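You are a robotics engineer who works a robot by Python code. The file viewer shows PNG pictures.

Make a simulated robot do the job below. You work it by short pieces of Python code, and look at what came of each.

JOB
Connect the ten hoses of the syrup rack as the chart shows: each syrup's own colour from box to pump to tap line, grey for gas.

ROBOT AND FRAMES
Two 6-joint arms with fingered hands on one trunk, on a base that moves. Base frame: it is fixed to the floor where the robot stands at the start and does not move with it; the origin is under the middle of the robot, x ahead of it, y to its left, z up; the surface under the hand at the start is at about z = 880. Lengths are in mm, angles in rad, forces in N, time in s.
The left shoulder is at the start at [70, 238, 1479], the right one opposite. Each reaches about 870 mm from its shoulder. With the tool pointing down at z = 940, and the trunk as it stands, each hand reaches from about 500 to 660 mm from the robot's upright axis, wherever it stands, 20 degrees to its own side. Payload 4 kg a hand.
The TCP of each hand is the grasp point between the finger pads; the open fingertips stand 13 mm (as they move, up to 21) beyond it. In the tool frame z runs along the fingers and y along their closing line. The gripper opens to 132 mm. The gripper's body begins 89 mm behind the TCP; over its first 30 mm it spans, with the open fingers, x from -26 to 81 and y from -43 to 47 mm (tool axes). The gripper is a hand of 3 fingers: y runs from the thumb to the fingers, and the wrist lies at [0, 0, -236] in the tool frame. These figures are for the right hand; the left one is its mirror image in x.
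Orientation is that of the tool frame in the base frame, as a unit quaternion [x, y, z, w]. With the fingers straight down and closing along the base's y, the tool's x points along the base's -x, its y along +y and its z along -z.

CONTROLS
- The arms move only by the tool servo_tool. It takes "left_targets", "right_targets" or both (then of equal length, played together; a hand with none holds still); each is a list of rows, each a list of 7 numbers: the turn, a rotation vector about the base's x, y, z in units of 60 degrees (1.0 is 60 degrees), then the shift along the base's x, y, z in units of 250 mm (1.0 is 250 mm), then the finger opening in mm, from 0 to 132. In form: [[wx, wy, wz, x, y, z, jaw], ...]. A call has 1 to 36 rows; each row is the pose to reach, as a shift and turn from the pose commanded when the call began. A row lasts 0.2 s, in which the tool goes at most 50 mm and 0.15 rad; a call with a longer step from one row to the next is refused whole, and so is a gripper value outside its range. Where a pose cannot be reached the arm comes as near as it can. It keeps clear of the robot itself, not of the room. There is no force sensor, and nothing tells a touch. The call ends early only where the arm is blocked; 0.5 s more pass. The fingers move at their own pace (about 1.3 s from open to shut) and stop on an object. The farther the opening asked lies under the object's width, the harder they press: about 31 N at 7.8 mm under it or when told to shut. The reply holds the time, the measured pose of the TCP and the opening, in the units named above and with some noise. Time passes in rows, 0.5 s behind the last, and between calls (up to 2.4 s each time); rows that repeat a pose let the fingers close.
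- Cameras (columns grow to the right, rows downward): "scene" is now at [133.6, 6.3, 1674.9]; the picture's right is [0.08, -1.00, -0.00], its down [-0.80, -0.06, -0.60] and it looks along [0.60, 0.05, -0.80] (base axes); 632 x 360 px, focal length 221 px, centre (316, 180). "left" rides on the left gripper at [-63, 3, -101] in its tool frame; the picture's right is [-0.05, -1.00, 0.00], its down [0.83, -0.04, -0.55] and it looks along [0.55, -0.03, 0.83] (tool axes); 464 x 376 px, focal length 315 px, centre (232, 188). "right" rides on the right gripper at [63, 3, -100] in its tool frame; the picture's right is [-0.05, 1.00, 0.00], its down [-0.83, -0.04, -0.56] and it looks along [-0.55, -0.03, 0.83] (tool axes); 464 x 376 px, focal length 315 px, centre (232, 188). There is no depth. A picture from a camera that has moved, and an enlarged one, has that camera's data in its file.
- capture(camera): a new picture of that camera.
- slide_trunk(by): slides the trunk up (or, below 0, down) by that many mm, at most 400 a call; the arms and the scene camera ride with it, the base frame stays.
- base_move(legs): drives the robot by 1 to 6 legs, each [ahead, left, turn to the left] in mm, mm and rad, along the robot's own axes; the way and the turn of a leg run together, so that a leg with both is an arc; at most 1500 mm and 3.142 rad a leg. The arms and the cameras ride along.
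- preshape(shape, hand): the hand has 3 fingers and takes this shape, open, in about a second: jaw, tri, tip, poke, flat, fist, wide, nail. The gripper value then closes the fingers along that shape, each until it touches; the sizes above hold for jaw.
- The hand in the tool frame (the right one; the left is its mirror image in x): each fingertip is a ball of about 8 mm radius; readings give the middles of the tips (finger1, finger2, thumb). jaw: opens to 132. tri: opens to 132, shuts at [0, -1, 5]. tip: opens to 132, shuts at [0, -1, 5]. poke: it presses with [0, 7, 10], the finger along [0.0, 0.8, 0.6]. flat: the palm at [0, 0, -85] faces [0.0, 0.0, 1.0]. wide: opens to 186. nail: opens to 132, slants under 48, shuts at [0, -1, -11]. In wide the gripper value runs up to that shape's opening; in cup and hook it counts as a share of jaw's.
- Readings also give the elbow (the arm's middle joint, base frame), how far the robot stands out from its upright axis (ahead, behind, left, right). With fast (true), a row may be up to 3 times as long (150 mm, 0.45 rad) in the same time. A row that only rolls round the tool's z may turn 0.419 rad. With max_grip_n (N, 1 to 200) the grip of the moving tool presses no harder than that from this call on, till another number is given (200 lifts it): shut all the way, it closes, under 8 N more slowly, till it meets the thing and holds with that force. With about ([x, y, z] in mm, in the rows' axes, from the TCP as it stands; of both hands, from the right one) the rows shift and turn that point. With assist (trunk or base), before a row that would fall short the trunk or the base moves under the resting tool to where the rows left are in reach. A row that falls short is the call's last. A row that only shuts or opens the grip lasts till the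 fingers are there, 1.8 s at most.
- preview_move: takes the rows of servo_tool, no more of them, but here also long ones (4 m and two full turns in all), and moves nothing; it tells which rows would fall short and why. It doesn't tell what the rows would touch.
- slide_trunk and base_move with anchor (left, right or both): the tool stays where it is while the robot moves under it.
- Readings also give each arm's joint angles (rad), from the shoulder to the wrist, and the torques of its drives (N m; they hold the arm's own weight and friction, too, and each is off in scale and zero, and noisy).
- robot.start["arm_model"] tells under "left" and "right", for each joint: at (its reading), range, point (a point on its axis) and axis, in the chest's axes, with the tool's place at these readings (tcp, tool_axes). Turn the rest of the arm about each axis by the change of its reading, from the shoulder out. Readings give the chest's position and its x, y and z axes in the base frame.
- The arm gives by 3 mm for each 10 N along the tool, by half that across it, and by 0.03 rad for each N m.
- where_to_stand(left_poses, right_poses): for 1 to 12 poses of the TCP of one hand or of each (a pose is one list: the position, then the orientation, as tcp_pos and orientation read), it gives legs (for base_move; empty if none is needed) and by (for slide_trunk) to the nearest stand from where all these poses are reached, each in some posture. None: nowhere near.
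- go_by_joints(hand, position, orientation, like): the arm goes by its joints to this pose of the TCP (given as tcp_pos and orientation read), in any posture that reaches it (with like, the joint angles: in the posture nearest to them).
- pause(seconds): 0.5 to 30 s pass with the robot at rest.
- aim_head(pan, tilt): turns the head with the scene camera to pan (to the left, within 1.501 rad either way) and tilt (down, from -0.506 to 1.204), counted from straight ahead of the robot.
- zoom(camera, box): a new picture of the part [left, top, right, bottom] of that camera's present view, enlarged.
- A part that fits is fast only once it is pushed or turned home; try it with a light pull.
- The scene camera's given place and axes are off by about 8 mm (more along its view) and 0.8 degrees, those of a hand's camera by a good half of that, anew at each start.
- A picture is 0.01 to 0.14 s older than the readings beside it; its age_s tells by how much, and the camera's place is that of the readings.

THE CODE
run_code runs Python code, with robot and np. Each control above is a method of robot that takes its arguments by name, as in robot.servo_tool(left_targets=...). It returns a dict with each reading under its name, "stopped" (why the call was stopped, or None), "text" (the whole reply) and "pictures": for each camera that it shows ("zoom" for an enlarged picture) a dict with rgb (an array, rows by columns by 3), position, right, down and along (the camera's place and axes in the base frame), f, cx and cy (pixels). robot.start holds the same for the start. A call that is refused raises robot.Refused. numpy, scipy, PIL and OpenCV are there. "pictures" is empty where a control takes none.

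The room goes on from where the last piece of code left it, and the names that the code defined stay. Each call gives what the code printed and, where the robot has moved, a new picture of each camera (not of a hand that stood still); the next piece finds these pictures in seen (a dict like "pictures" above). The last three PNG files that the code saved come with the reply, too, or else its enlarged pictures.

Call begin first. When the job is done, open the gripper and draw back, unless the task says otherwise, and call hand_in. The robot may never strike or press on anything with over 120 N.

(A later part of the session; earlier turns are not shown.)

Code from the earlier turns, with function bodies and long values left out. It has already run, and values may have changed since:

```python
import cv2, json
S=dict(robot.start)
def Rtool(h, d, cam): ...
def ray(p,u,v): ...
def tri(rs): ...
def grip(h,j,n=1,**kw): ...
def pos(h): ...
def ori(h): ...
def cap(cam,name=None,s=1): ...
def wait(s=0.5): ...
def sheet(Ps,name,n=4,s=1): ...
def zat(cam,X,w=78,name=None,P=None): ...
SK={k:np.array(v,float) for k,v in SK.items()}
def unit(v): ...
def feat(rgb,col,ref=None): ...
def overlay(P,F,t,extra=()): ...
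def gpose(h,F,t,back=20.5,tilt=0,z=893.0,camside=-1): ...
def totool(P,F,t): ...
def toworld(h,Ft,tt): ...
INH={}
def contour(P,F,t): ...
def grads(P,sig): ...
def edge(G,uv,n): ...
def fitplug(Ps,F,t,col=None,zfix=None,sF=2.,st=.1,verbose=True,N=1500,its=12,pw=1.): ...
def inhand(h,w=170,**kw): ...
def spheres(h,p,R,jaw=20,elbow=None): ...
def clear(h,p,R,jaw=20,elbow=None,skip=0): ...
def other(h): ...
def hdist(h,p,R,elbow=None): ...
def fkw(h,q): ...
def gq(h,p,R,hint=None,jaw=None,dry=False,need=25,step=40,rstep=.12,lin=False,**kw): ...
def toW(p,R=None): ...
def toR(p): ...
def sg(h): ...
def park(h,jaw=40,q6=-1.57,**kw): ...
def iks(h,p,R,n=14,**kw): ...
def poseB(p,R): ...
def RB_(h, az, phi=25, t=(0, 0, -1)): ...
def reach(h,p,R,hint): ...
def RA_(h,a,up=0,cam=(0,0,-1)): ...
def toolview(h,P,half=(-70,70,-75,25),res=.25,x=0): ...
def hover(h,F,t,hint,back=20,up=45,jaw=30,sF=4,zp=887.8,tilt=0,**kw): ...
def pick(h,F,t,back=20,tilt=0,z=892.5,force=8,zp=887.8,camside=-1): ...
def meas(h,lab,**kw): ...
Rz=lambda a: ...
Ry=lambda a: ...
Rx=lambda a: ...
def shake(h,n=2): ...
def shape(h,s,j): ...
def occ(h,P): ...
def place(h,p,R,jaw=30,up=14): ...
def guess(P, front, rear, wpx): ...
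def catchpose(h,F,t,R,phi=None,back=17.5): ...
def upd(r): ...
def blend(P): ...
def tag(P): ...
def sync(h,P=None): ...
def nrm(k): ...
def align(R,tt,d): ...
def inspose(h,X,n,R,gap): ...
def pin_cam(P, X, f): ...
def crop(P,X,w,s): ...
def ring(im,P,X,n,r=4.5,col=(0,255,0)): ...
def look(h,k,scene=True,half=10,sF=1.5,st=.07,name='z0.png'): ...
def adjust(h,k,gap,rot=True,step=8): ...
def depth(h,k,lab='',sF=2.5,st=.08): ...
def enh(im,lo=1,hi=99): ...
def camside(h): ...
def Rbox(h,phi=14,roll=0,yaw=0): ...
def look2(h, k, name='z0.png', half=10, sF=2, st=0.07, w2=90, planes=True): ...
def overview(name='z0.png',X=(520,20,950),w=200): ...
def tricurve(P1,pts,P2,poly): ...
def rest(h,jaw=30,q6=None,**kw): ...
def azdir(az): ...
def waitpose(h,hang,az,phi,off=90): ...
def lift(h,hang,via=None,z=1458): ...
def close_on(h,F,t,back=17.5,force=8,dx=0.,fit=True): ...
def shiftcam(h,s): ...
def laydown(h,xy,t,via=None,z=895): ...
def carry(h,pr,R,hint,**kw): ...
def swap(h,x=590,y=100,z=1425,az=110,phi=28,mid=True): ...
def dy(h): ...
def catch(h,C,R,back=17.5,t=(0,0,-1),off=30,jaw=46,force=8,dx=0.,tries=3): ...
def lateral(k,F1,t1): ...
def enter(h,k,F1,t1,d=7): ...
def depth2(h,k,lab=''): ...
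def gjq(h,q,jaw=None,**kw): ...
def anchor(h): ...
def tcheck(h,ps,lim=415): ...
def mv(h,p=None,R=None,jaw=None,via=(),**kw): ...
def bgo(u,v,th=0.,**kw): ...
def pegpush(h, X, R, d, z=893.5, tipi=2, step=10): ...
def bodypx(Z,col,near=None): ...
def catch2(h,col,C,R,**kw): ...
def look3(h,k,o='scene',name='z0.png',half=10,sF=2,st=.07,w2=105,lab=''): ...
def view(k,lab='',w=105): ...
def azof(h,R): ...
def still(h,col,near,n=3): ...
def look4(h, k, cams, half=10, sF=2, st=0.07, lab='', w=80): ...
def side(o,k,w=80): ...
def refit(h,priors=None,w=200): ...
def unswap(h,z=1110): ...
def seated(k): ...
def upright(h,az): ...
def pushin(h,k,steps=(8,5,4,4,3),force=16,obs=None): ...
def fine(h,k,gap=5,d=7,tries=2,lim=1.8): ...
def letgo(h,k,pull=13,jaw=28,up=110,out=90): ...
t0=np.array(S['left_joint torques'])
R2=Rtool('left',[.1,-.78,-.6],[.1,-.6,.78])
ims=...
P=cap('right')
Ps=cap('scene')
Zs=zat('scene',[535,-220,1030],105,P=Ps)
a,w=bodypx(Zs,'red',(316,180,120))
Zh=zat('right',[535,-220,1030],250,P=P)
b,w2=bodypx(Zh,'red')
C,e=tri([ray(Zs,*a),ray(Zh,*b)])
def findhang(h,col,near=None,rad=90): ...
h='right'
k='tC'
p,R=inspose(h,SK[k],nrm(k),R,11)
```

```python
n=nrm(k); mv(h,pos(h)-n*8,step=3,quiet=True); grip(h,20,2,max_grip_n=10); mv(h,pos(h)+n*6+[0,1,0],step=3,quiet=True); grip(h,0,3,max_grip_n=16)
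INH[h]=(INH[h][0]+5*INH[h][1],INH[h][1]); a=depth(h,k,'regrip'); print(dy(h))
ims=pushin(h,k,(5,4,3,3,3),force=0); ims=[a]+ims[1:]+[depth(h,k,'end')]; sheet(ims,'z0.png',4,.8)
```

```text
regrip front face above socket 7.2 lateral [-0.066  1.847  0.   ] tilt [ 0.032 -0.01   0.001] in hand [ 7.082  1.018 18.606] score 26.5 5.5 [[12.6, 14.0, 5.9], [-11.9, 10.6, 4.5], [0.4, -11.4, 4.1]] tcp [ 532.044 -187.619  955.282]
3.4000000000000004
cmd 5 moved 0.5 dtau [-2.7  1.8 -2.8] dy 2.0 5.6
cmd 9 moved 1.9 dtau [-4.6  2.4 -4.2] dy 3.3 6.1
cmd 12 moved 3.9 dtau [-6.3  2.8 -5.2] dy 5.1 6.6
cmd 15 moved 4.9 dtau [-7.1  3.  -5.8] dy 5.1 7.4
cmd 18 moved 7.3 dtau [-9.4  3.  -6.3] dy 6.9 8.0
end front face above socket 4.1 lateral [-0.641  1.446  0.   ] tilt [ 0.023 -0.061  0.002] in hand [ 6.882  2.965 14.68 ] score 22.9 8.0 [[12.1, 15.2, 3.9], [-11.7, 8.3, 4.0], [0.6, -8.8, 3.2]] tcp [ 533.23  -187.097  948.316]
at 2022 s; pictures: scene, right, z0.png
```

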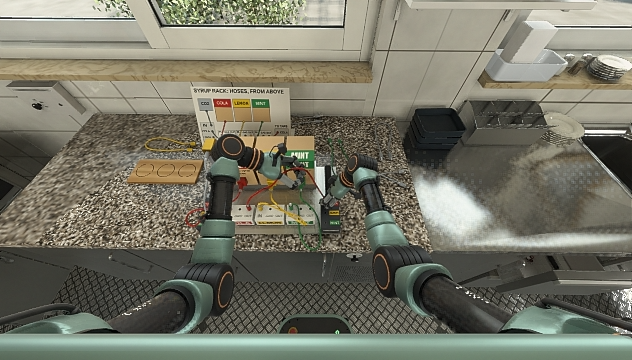

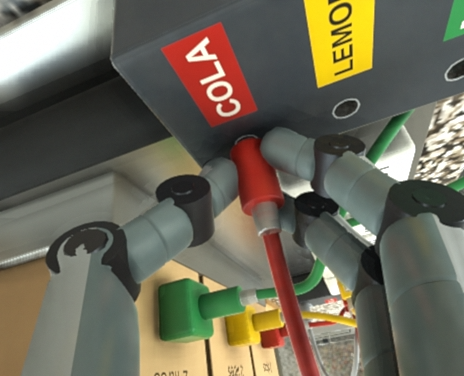

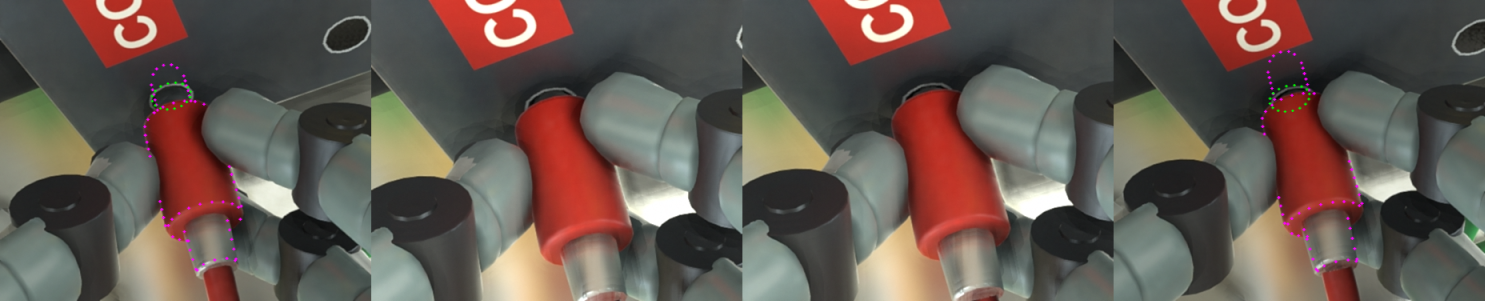

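```python
def regrip(h,k,back=23,force=16,unload=0,g=None):
    n=nrm(k)
    if unload: mv(h,pos(h)+n*unload,step=5,quiet=True)
    grip(h,21,2,max_grip_n=10)
    mv(h,pos(h)+n*6,step=4,quiet=True)
    for i in range(2):
        P=sync(h); F=SK[k]-look.eh+n*(4.5 if g is None else g); Z=occ(h,zat(h,F+12*n,200,P=P)); F,t=fitplug([Z],F,-n,sF=np.array([1.2,1.2,2.]),st=.03)
        m=F+back*n-ori(h).apply([0,2.5,4.5])-pos(h); mv(h,pos(h)+m,step=4,quiet=True); print(m)
    P=sync(h); INH[h]=totool(P,F,-n); grip(h,0,3,max_grip_n=force); print('dy',dy(h))
    return depth(h,k,'regrip')
a=regrip(h,k,unload=9)
ims=pushin(h,k,(4,4,3,3),force=0); ims=[a]+ims[1:]+[depth(h,k,'end')]; sheet(ims,'z0.png',4,.8)
```

```text
plug F [ 528.709 -186.514  933.529] t [ 0.011 -0.014 -1.   ] score 36.0
[-0.177 -2.212  7.371]
plug F [ 529.53  -185.837  933.329] t [ 0.004 -0.004 -1.   ] score 35.3
[0.544 0.563 0.062]
dy 0.3000000000000007
regrip front face above socket 4.7 lateral [-0.63  -0.497  0.   ] tilt [-0.023 -0.143  0.011] in hand [10.954 -0.471 24.79 ] score 22.9 8.1 [[12.3, 10.8, 5.6], [-12.1, 10.5, 4.5], [-0.1, -11.5, 3.6]] tcp [ 531.227 -188.968  960.1  ]
cmd 4 moved 0.8 dtau [-2.4  1.  -1.8] dy 0.3 8.1
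cmd 8 moved 2.7 dtau [-5.2  2.2 -4.1] dy 0.3 8.6
cmd 11 moved 2.5 dtau [-6.8  2.7 -5.2] dy 1.1 9.1
cmd 14 moved 5.3 dtau [-7.2  2.8 -4.5] dy 1.1 9.6
end front face above socket 1.3 lateral [-0.314  0.292  0.   ] tilt [-0.044 -0.103  0.006] in hand [10.047  1.581 22.544] score 21.5 9.6 [[12.0, 11.6, 4.0], [-12.1, 10.5, 4.5], [-0.3, -10.2, 1.8]] tcp [ 533.085 -188.672  954.054]
at 2049 s; pictures: scene, right, z0.png
```

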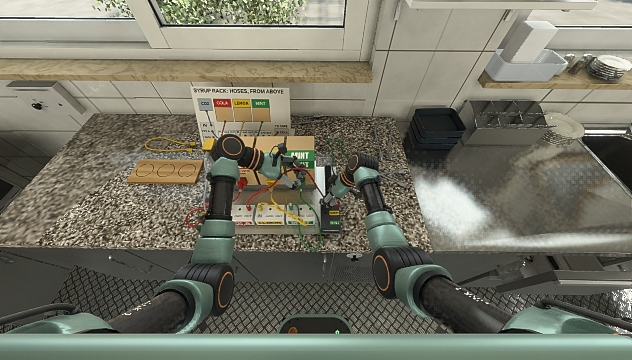

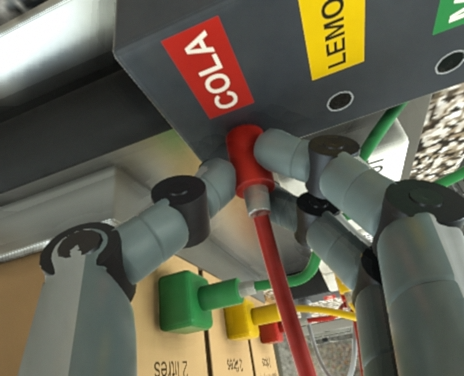

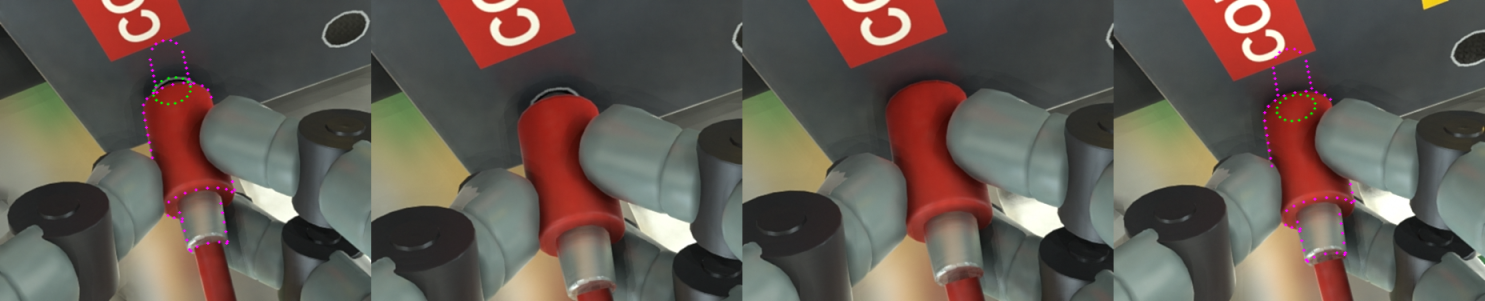

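```python
mv(h,pos(h)+[-1,-2.5,0],step=2,quiet=True); mv(h,pos(h)-n*3,step=2,quiet=True); a=depth(h,k,'push'); t0=np.array(S[h+'_joint torques']); print(t0)
for d in (10,5,4):
    mv(h,pos(h)+n*d,step=4,quiet=True); print(d,pos(h),np.round(np.array(S[h+'_joint torques'])-t0,1)[[0,1,3]])
b=depth(h,k,'pull'); mv(h,pos(h)-n*5,step=4,quiet=True)
grip(h,26,1,max_grip_n=10); c=zat(h,SK[k]+12*n,130)['rgb']
sheet([a,b,c],'z0.png',3)
```

```text
push front face above socket -0.1 lateral [0.106 0.652 0.   ] tilt [-0.022 -0.075  0.003] in hand [ 9.247  1.557 23.13 ] score 22.0 9.7 [[12.0, 11.6, 4.0], [-12.1, 10.5, 4.5], [0.3, -10.0, 1.5]] tcp [ 533.203 -189.32   952.873]
[ 5.74  1.55  0.49  0.84 -1.76  0.38 -0.07]
10 [ 531.251 -190.344  953.2  ] [ 5.9 -3.2  4.9]
5 [ 531.711 -191.84   955.5  ] [ 8.  -4.5  6.2]
4 [ 530.265 -191.397  958.   ] [ 8.4 -5.   7. ]
pull front face above socket 4.2 lateral [-0.537 -1.384  0.   ] tilt [ 0.016 -0.038  0.001] in hand [ 9.466 -0.115 24.221] score 23.8 7.9 [[11.4, 11.5, 5.8], [-12.1, 10.5, 4.5], [0.2, -10.6, 3.1]] tcp [ 531.177 -190.927  958.414]
at 2066 s; pictures: scene, right, z0.png
```

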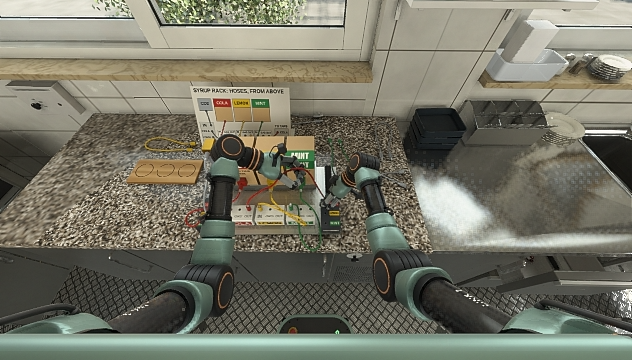

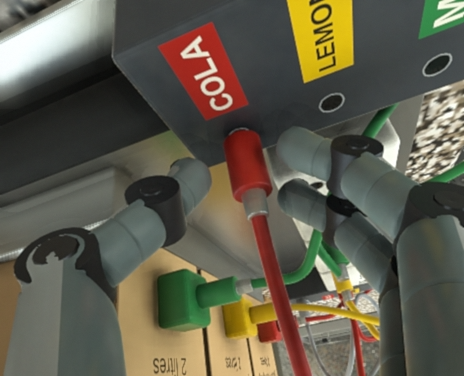

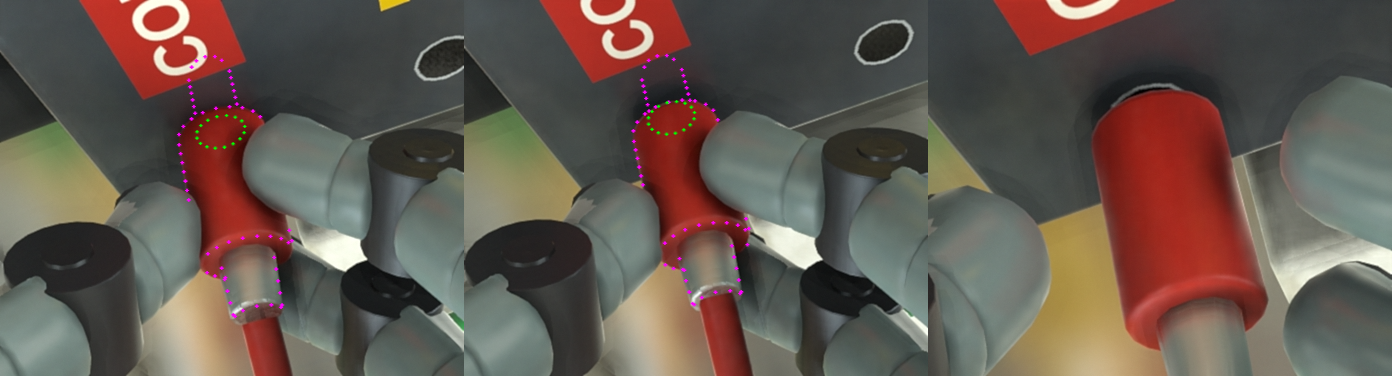

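```python
mv('left',[535,-85,1075],R2,step=12,quiet=True)
b=cap('left')['rgb']
a=regrip(h,k,back=22,g=4)
ims=pushin(h,k,(4,4,3,3),force=0); ims=[b,a]+ims[1:]+[depth(h,k,'end')]; sheet(ims,'z0.png',3)
```

```text
plug F [ 528.728 -186.759  932.636] t [ 0.003  0.001 -1.   ] score 35.5
[ 0.456  2.685 -5.219]
plug F [ 529.034 -186.926  932.144] t [ 0.005 -0.012 -1.   ] score 35.7
[-0.018 -0.267  0.226]
dy 2.6000000000000014
regrip front face above socket 4.6 lateral [-0.472 -1.662  0.   ] tilt [0.021 0.016 0.   ] in hand [ 9.863 -0.128 22.073] score 24.6 5.6 [[12.3, 11.8, 5.2], [-12.5, 9.2, 4.7], [0.3, -11.7, 3.9]] tcp [ 531.384 -189.937  957.083]
cmd 4 moved 0.7 dtau [-1.2  1.1 -1.8] dy 2.6 6.3
cmd 8 moved 1.1 dtau [-3.3  2.3 -3.4] dy 2.6 6.5
cmd 11 moved 4.5 dtau [-3.5  2.3 -3.4] dy 2.6 6.5
cmd 14 moved 4.8 dtau [-4.8  3.  -4.5] dy 2.6 6.7
end front face above socket 0.7 lateral [0.149 0.731 0.   ] tilt [0.014 0.035 0.001] in hand [ 8.612  1.265 21.623] score 24.4 6.7 [[12.3, 11.8, 5.2], [-12.5, 9.2, 4.7], [0.6, -11.0, 4.0]] tcp [ 532.845 -188.96   952.048]
at 2093 s; pictures: scene, right, left, z0.png
```

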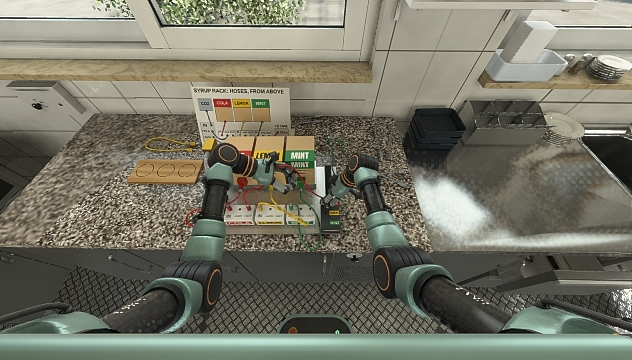

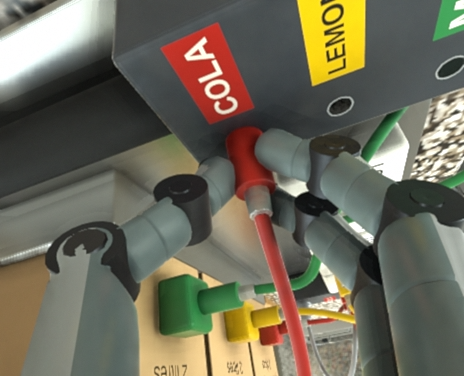

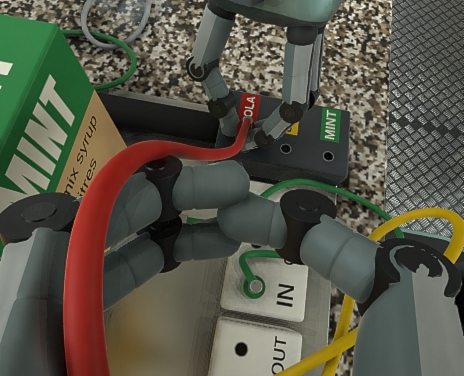

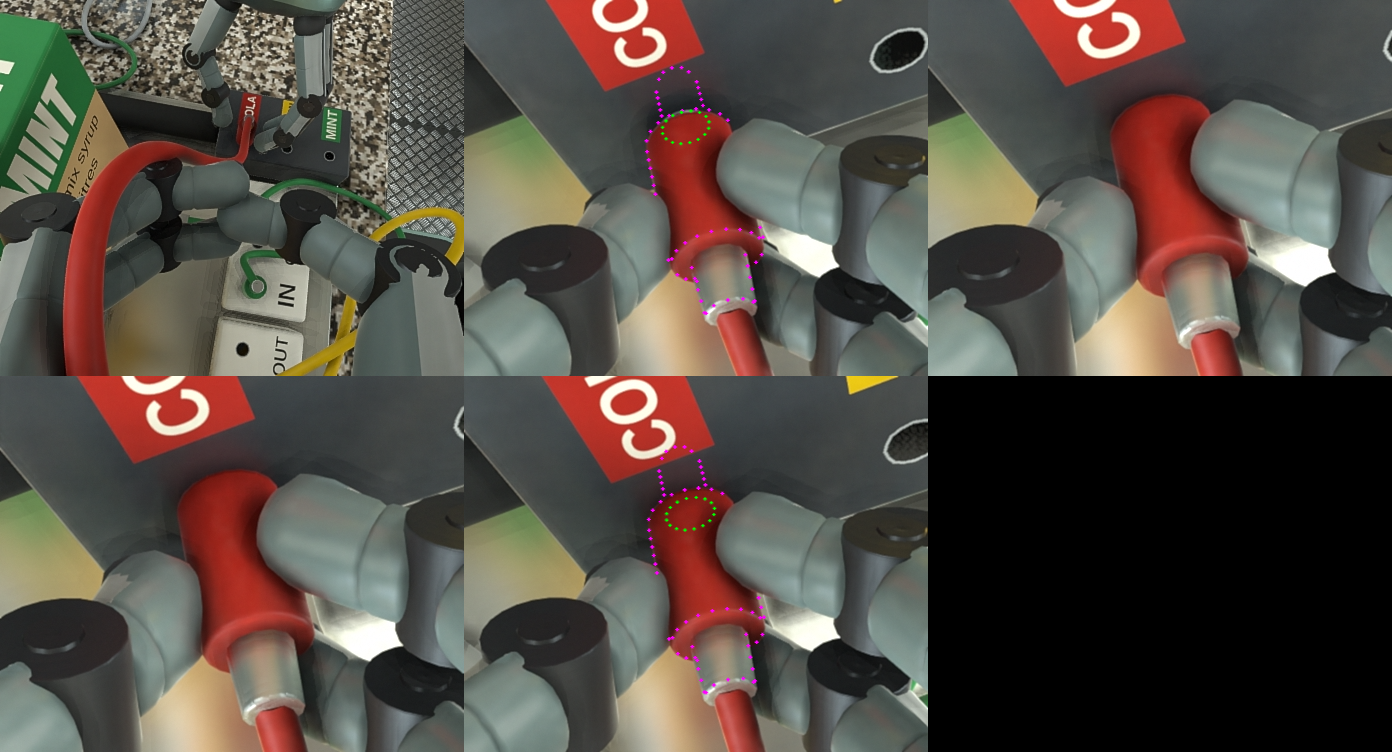

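```python
t00=np.array(S[h+'_joint torques'])+[4.8,-3,0,4.5,0,0,0]
mv(h,pos(h)-n*3,step=2,quiet=True); p0=pos(h).copy()
for d in (12,6):
    mv(h,pos(h)+n*d,step=4,quiet=True); print(d,pos(h)-p0,np.round(np.array(S[h+'_joint torques'])-t00,1)[[0,1,3]])
a=depth(h,k,'pull')
ims=letgo(h,k,pull=-5)
mv('left',[518,-70,1080],R2,step=12,quiet=True); grip('left',64,2); b=cap('left')['rgb']
d=R2.apply([0,0,1]); mv('left',pos('left')-d*45+[12,0,0],step=12,quiet=True); c=cap('left')['rgb']
sheet([a]+ims+[b,c],'z0.png',3)
```

```text
12 [-0.625 -0.099  1.5  ] [ 0.1  1.2 -0. ]
6 [-0.69   0.115  4.4  ] [ 5.8 -1.5  3.3]
pull front face above socket 2.9 lateral [-0.827  0.434  0.   ] tilt [0.01  0.042 0.001] in hand [ 9.327  0.505 22.188] score 26.1 5.4 [[12.6, 11.9, 5.1], [-12.0, 8.5, 4.3], [0.1, -11.9, 3.6]] tcp [ 531.493 -188.533  955.191]
pull: moved 1.0 [-5.3  2.4 -3.7]
at 2113 s; pictures: scene, right, left, z0.png
```

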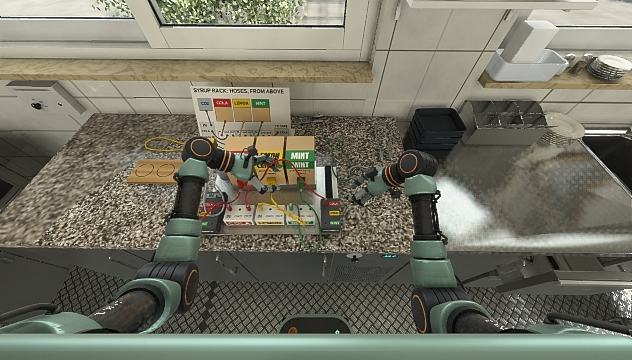

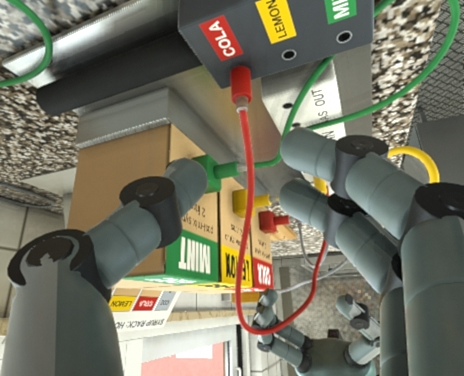

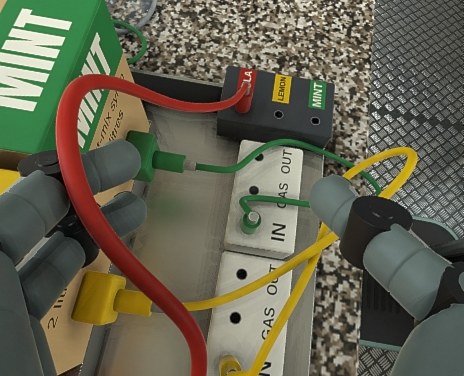

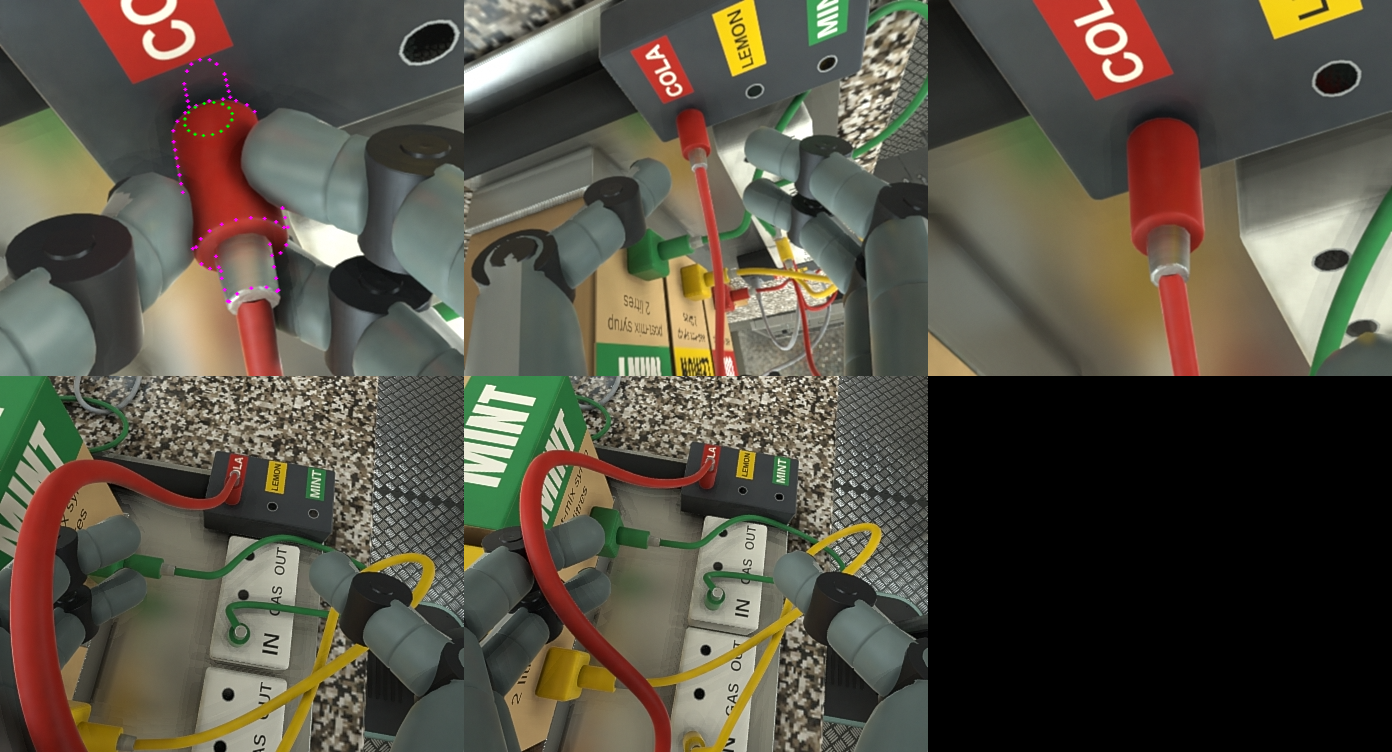

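```python
print(pos('left'),clear('left',pos('left')+[0,0,8],ori('left'),125))
mv('left',pos('left')+[0,6,10],step=12,quiet=True); grip('left',125,2); ims=[cap('left')['rgb'],cap('right')['rgb']]
t0=np.array(S['left_joint torques'])
mv('left',pos('left')-d*30+[15,0,0],step=8,quiet=True); ims+=[cap('left')['rgb'],cap('right')['rgb']]; print(np.round(np.array(S['left_joint torques'])-t0,1))
sheet(ims,'z0.png',2)
```

```text
[ 527.265  -32.851 1104.9  ] (19.4, 'boxes', 1)
[-0.1  1.   0.1 -0.1 -0.   0.   0. ]
at 2117 s; pictures: scene, left, z0.png
```

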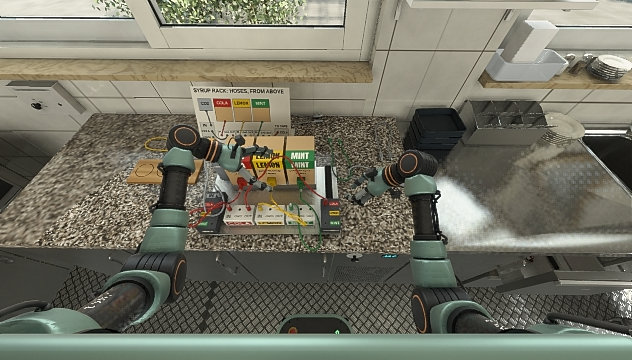

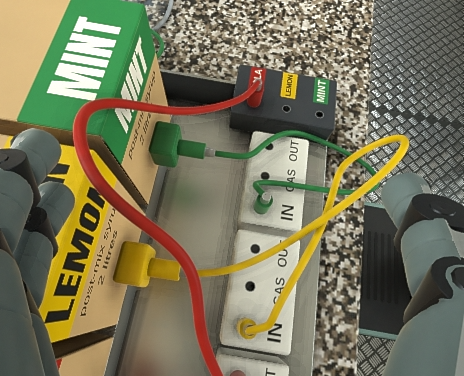

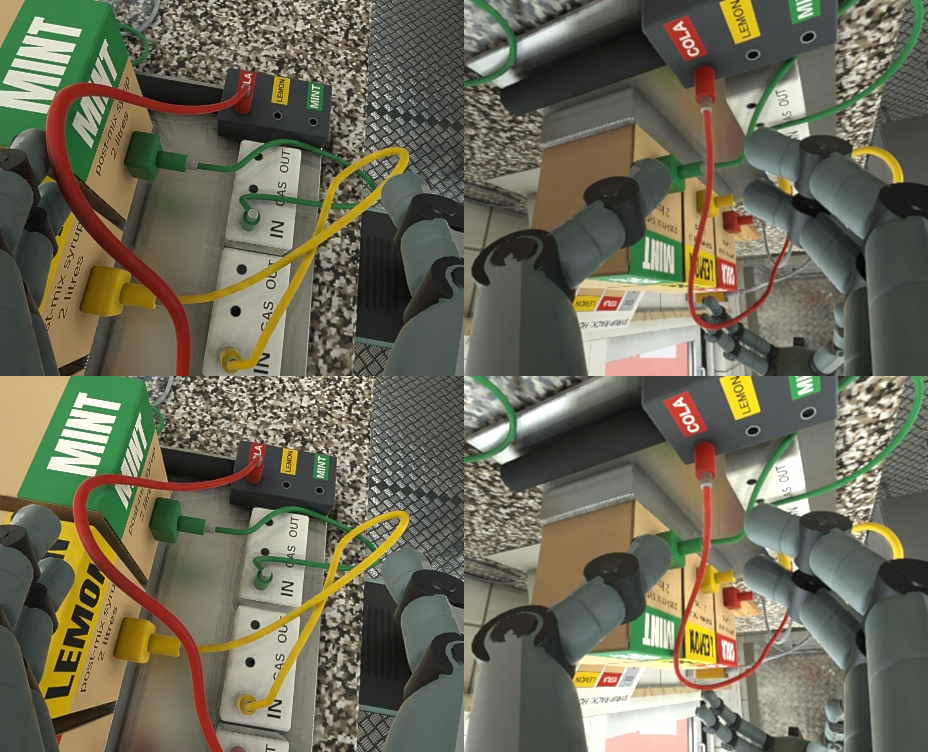

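```python
mv('left',pos('left')+[-20,50,70],step=25,quiet=True); grip('left',30); rest('left',quiet=True)
mv('right',[505,-290,950],RB_('right',-100,57),jaw=110,via=[([510,-310,1030],RB_('right',-100,50),110)],step=25,quiet=True)
P=cap('right'); print(P['position'])
sheet([enh(zat('right',SK[k]+[0,0,12],78,P=P)['rgb']) for k in ('tC','Min')]+[P['rgb']],'z0.png',3)
```

```text
Traceback (most recent call last):
  File "code245", line 2, in <module>
    mv('right',[505,-290,950],RB_('right',-100,57),jaw=110,via=[([510,-310,1030],RB_('right',-100,50),110)],step=25,quiet=True)
    ~~^^^^^^^^^^^^^^^^^^^^^^^^^^^^^^^^^^^^^^^^^^^^^^^^^^^^^^^^^^^^^^^^^^^^^^^^^^^^^^^^^^^^^^^^^^^^^^^^^^^^^^^^^^^^^^^^^^^^^^^^^
  File "code125", line 14, in mv
    tcheck(h,[np.array(w[0],float) for w in list(via)+[(p,)] if w[0] is not None]+[pos(h)]); return _mv0(h,p,R,jaw,via=via,**kw)
                                                                                                    ~~~~^^^^^^^^^^^^^^^^^^^^^^^^
  File "code19", line 38, in mv
    if 'every row is in reach' not in t: raise Short(t.split('\n')[0])
                                         ^^^^^^^^^^^^^^^^^^^^^^^^^^^^^
Short: right hand would fall short: row 4, 5, 6, 7 (row 4: joint 6 at its end (1 is at the shoulder); short by 19.0 mm and 0.035 rad; another posture of the arm reaches the last pose; with assist the robot looks for a place from which the rows are in reach)
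at 2125 s; pictures: scene, left
```

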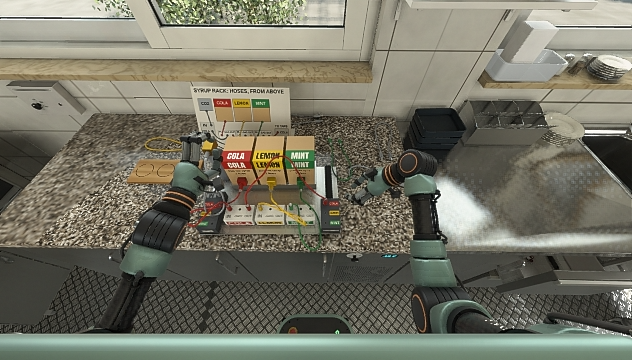

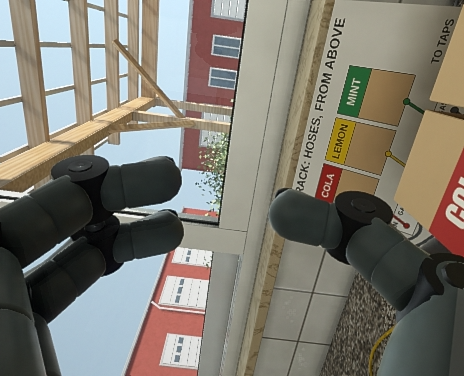

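```python
Rv=RB_('right',-128,55)
mv('right',[470,-268,962],Rv,jaw=100,via=[([480,-285,1030],RB_('right',-122,45),100)],step=25,quiet=True)
P=cap('right'); print(P['position'])
sheet([enh(zat('right',SK[k]+[0,0,12],78,P=P)['rgb']) for k in ('tC','Min','Lin','Cout','Cin')]+[P['rgb']],'z0.png',3)
```

```text
[ 393.854 -363.038  964.08 ]
at 2127 s; pictures: scene, right, z0.png
```

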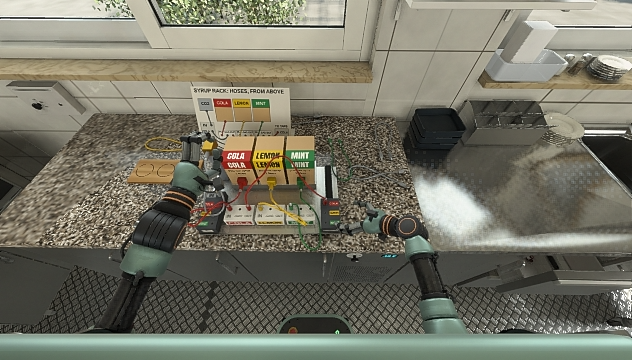

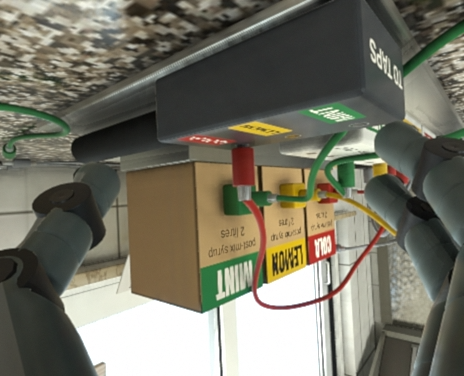

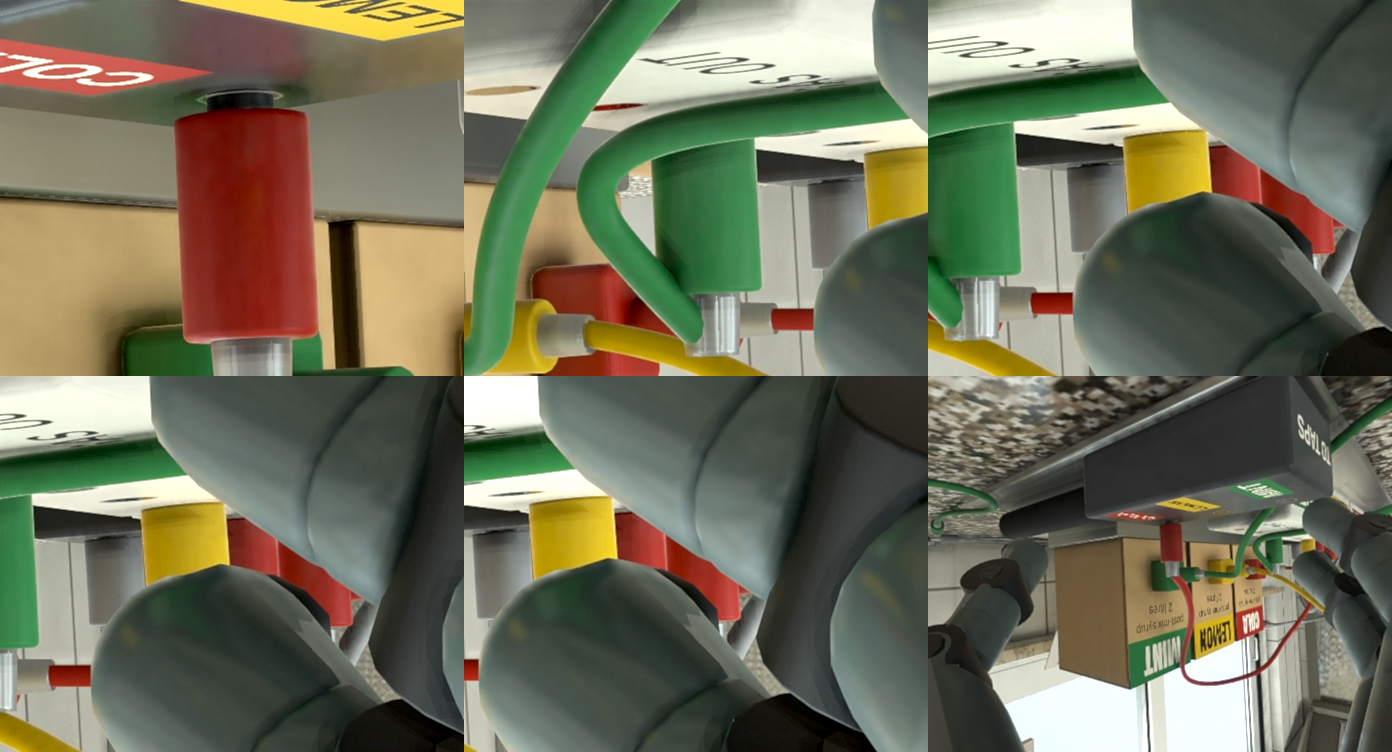

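```python
h='right';k='tC';n=nrm(k)
def approach(h,k,R,g=3,back=23,jaw=34):
    n=nrm(k); p=SK[k]+n*(g+back)-R.apply([0,2.5,4.5]); c=unit(R.apply([-sg(h),0,0])*[1,1,0])
    mv(h,p+45*c+[0,0,25],R,jaw=jaw,step=25,quiet=True); mv(h,p,R,via=[(p+20*c+[0,0,3],R,None)],step=12,quiet=True)
mv(h,pos(h)+[0,0,50],jaw=34,step=25,quiet=True)
approach(h,k,RB_(h,-112,26)); look.eh=np.array([1.3,-.4,0])
a=regrip(h,k,back=23,g=3)
t0=np.array(S[h+'_joint torques']); ims=pushin(h,k,(4,4,4,3),force=0)
mv(h,pos(h)+n*9,step=5,quiet=True); print(np.round(np.array(S[h+'_joint torques'])-t0,1)[[0,1,3]])
ims=[a,depth(h,k,'end')]; grip(h,30,1,max_grip_n=10); c=azdir(-115)
mv(h,[470,-268,962],Rv,jaw=100,via=[(pos(h)+10*c+[0,0,12],ori(h),30),(pos(h)+55*c+[0,0,45],ori(h),30)],step=20,quiet=True)
ims.append(enh(zat('right',SK[k]+[0,0,12],78)['rgb'])); sheet(ims,'z0.png',3)
```

```text
Traceback (most recent call last):
  File "code247", line 6, in <module>
    approach(h,k,RB_(h,-112,26)); look.eh=np.array([1.3,-.4,0])
    ~~~~~~~~^^^^^^^^^^^^^^^^^^^^
  File "code247", line 4, in approach
    mv(h,p+45*c+[0,0,25],R,jaw=jaw,step=25,quiet=True); mv(h,p,R,via=[(p+20*c+[0,0,3],R,None)],step=12,quiet=True)
                                                        ~~^^^^^^^^^^^^^^^^^^^^^^^^^^^^^^^^^^^^^^^^^^^^^^^^^^^^^^^^
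  File "code125", line 14, in mv
    tcheck(h,[np.array(w[0],float) for w in list(via)+[(p,)] if w[0] is not None]+[pos(h)]); return _mv0(h,p,R,jaw,via=via,**kw)
                                                                                                    ~~~~^^^^^^^^^^^^^^^^^^^^^^^^
  File "code19", line 38, in mv
    if 'every row is in reach' not in t: raise Short(t.split('\n')[0])
                                         ^^^^^^^^^^^^^^^^^^^^^^^^^^^^^
Short: right hand would fall short: row 4, 5, 6 (row 4: the arm would meet the robot's body; short by 8.0 mm and 0.0 rad; no clear posture reaches the last pose from here; it does with the base 71.0 mm ahead and 71.0 to the left; it does with the tool turned by [-0.14, 0.209, 0.087] rad about the base axes; with assist the robot looks for a place from which the rows are in reach)
at 2130 s; pictures: scene, right
```

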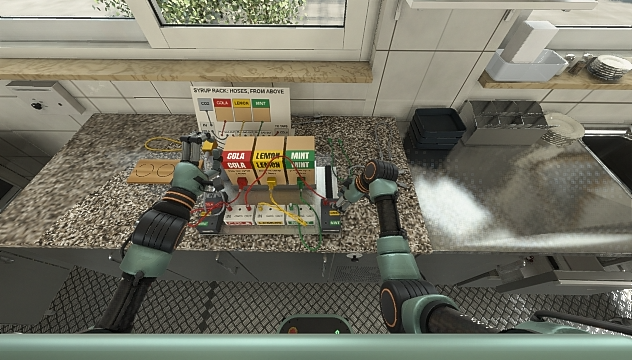

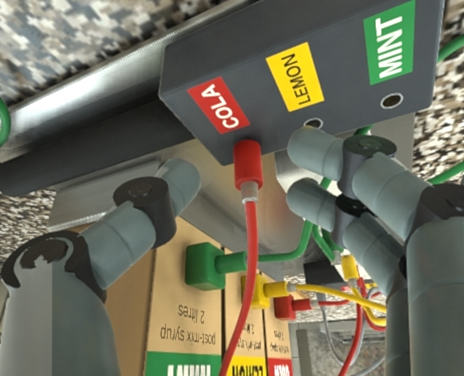

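```python
bgo(-20,-70,0,anchor='right')
approach(h,k,RB_(h,-112,26)); look.eh=np.array([1.3,-.4,0])
a=regrip(h,k,back=23,g=3)
t0=np.array(S[h+'_joint torques']); ims=pushin(h,k,(4,4,4,3),force=0)
mv(h,pos(h)+n*9,step=5,quiet=True); print(np.round(np.array(S[h+'_joint torques'])-t0,1)[[0,1,3]])
ims=[a,depth(h,k,'end')]; grip(h,30,1,max_grip_n=10); c=azdir(-115)
Rv=RB_('right',-135,55)
mv(h,[465,-258,962],Rv,jaw=100,via=[(pos(h)+10*c+[0,0,12],ori(h),30),(pos(h)+55*c+[0,0,45],RB_(h,-120,28),30)],step=20,quiet=True)
ims.append(enh(zat('right',SK[k]+[0,0,12],78)['rgb'])); sheet(ims,'z0.png',3)
```

```text
base [-23.186 -69.84   -0.003] 
plug F [ 529.284 -187.354  931.809] t [ 0.009  0.014 -1.   ] score 31.4
[-2.01   0.986 -6.362]
plug F [ 529.274 -187.478  931.433] t [ 0.015  0.002 -1.   ] score 37.4
[ 1.053  0.431 -0.791]
dy 7.2
regrip front face above socket 3.4 lateral [ 0.361 -0.568  0.   ] tilt [0.014 0.02  0.   ] in hand [10.639  3.377 23.973] score 27.7 5.9 [[12.6, 14.4, 4.7], [-12.0, 7.2, 4.6], [-0.7, -11.6, 4.2]] tcp [ 532.277 -189.436  958.156]
cmd 4 moved 2.3 dtau [-1.7  1.2 -1.9] dy 8.8 5.9
cmd 8 moved 3.5 dtau [-3.5  0.9 -3.2] dy 8.8 6.1
cmd 12 moved 4.2 dtau [-4.7  1.2 -4.4] dy 8.8 6.3
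cmd 15 moved 6.1 dtau [-7.2  2.2 -5.6] dy 8.8 6.5
[-1.8  0.6 -0.5]
end front face above socket 1.2 lateral [-0.174  0.247  0.   ] tilt [0.016 0.057 0.002] in hand [ 9.725  3.885 22.047] score 25.4 6.5 [[12.6, 14.4, 4.7], [-12.0, 5.6, 3.5], [0.1, -10.5, 2.5]] tcp [ 532.16  -188.812  953.781]
at 2148 s; pictures: scene, right, left, z0.png
```

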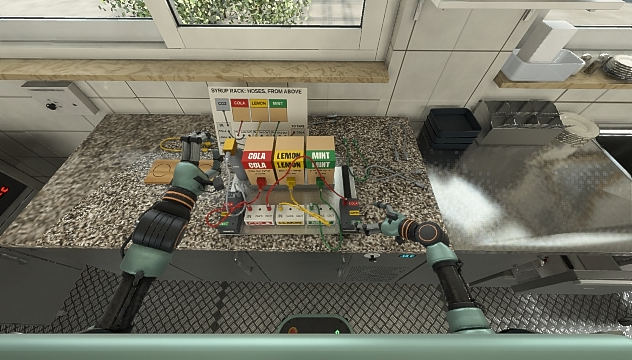

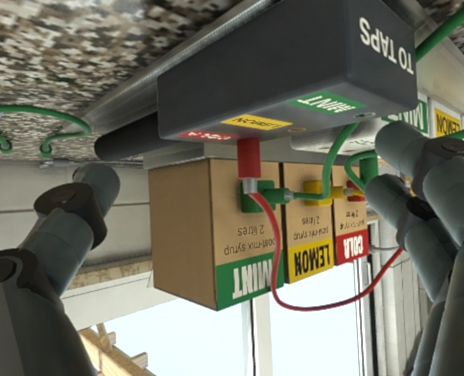

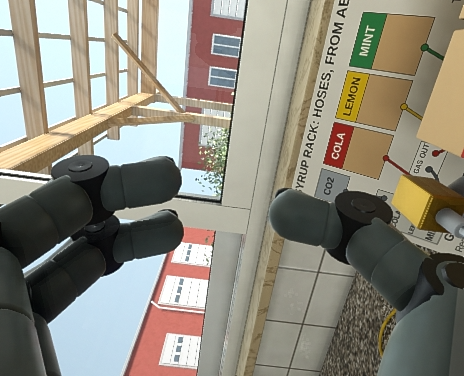

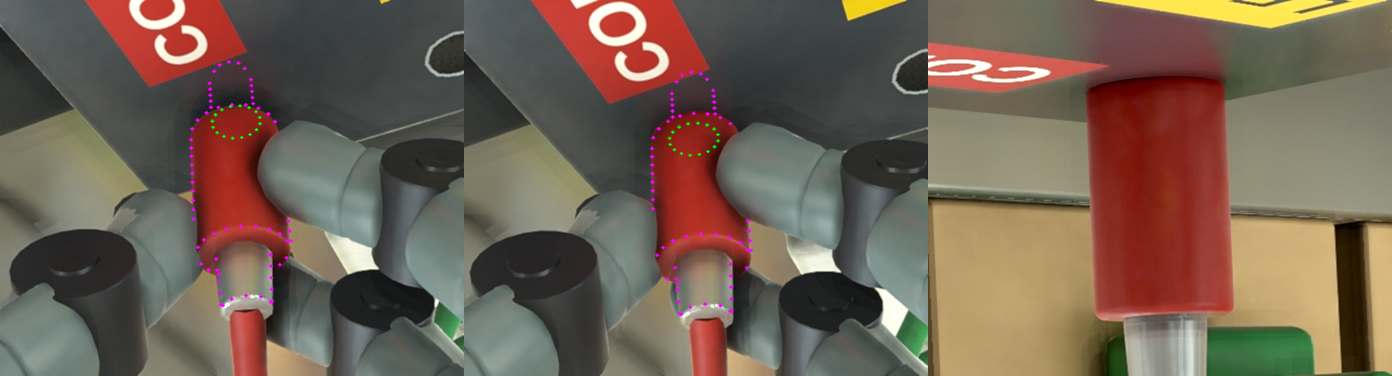

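```python
seated('tC')
mv('right',pos('right')+[-30,-20,90],RB_('right',-165,50),step=30,quiet=True)
bgo(-170,280,0)
mv('right',[385,60,960],RB_('right',180,57),jaw=120,step=30,quiet=True)
P=cap('right'); print(P['position'])
sheet([enh(zat('right',SK[k]+[0,0,12],78,P=P)['rgb'])[::-1,::-1] for k in ('gIN','Cin','Cout','Lin','Min')]+[P['rgb'][::-1,::-1]],'z0.png',3)
```

```text
base [-166.266  280.621   -0.005] 
[263.064  58.96  960.135]
at 2154 s; pictures: scene, right, left, z0.png
```

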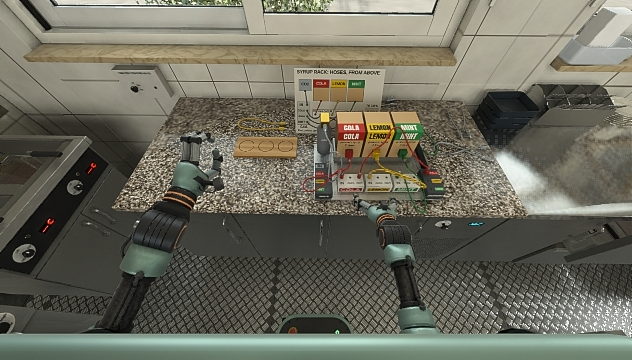

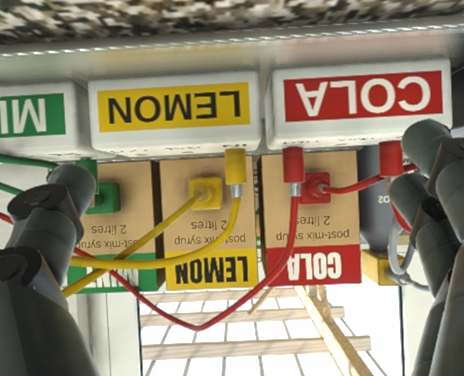

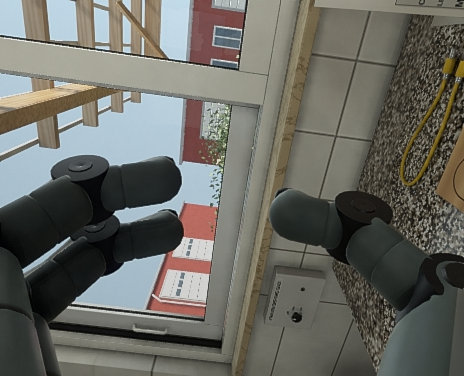

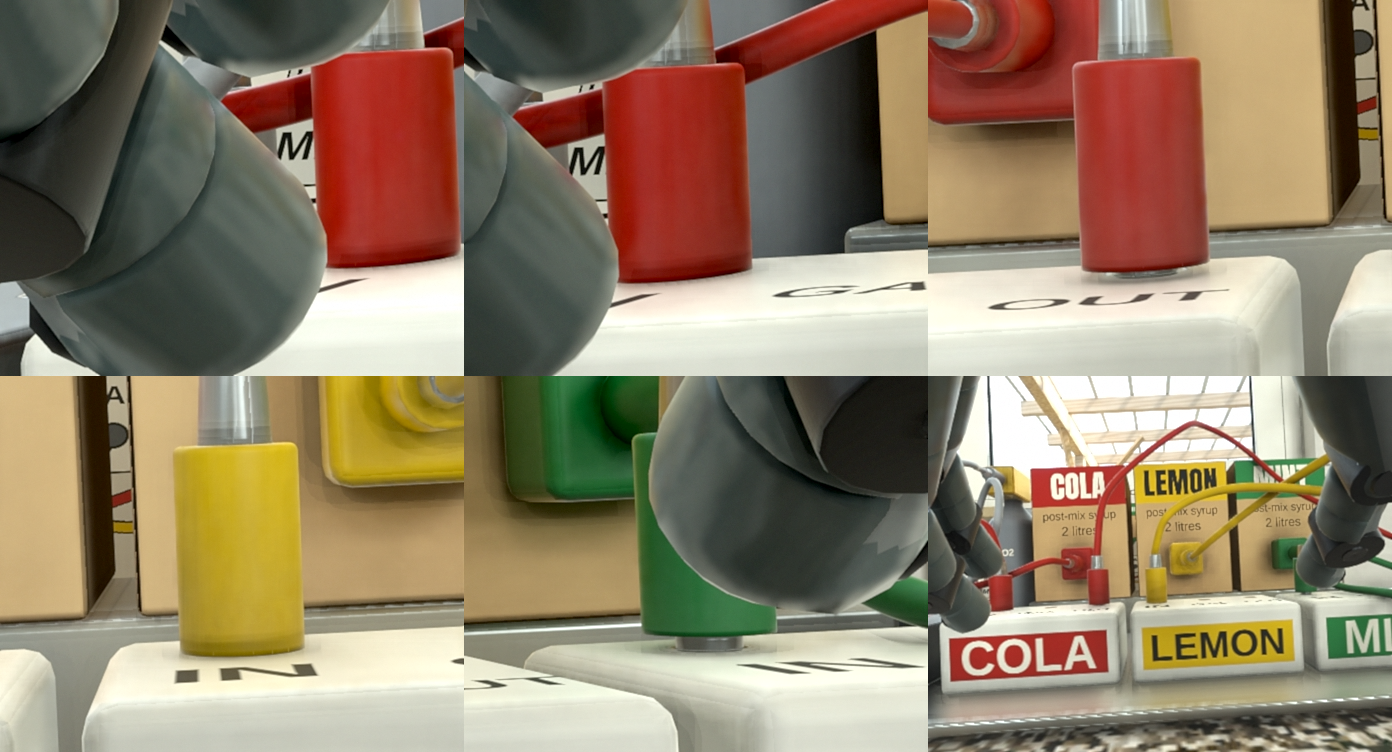

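```python
h='right';k='Min';n=nrm(k)
mv('right',[385,40,1090],RB_('right',-170,45),jaw=34,step=35,quiet=True)
bgo(-150,60,0); mv('right',[400,-180,1090],RB_('right',-125,32),step=35,quiet=True); bgo(-30,60,0)
R=RB_(h,-112,24); p=SK[k]+n*(2.5+23)-R.apply([0,2.5,4.5])
mv(h,p+[-3,-12,70],R,step=25,quiet=True); a=cap(h)['rgb']
mv(h,p+[0,-4,22],R,step=15,quiet=True)
sheet([a,cap(h)['rgb']],'z0.png',2); overview('z1.png',(500,-60,1000),140);
```

```text
base [-149.99    62.384   -0.002] 
base [-32.79   60.001   0.004]
at 2165 s; pictures: scene, right, left, z0.png, z1.png
```

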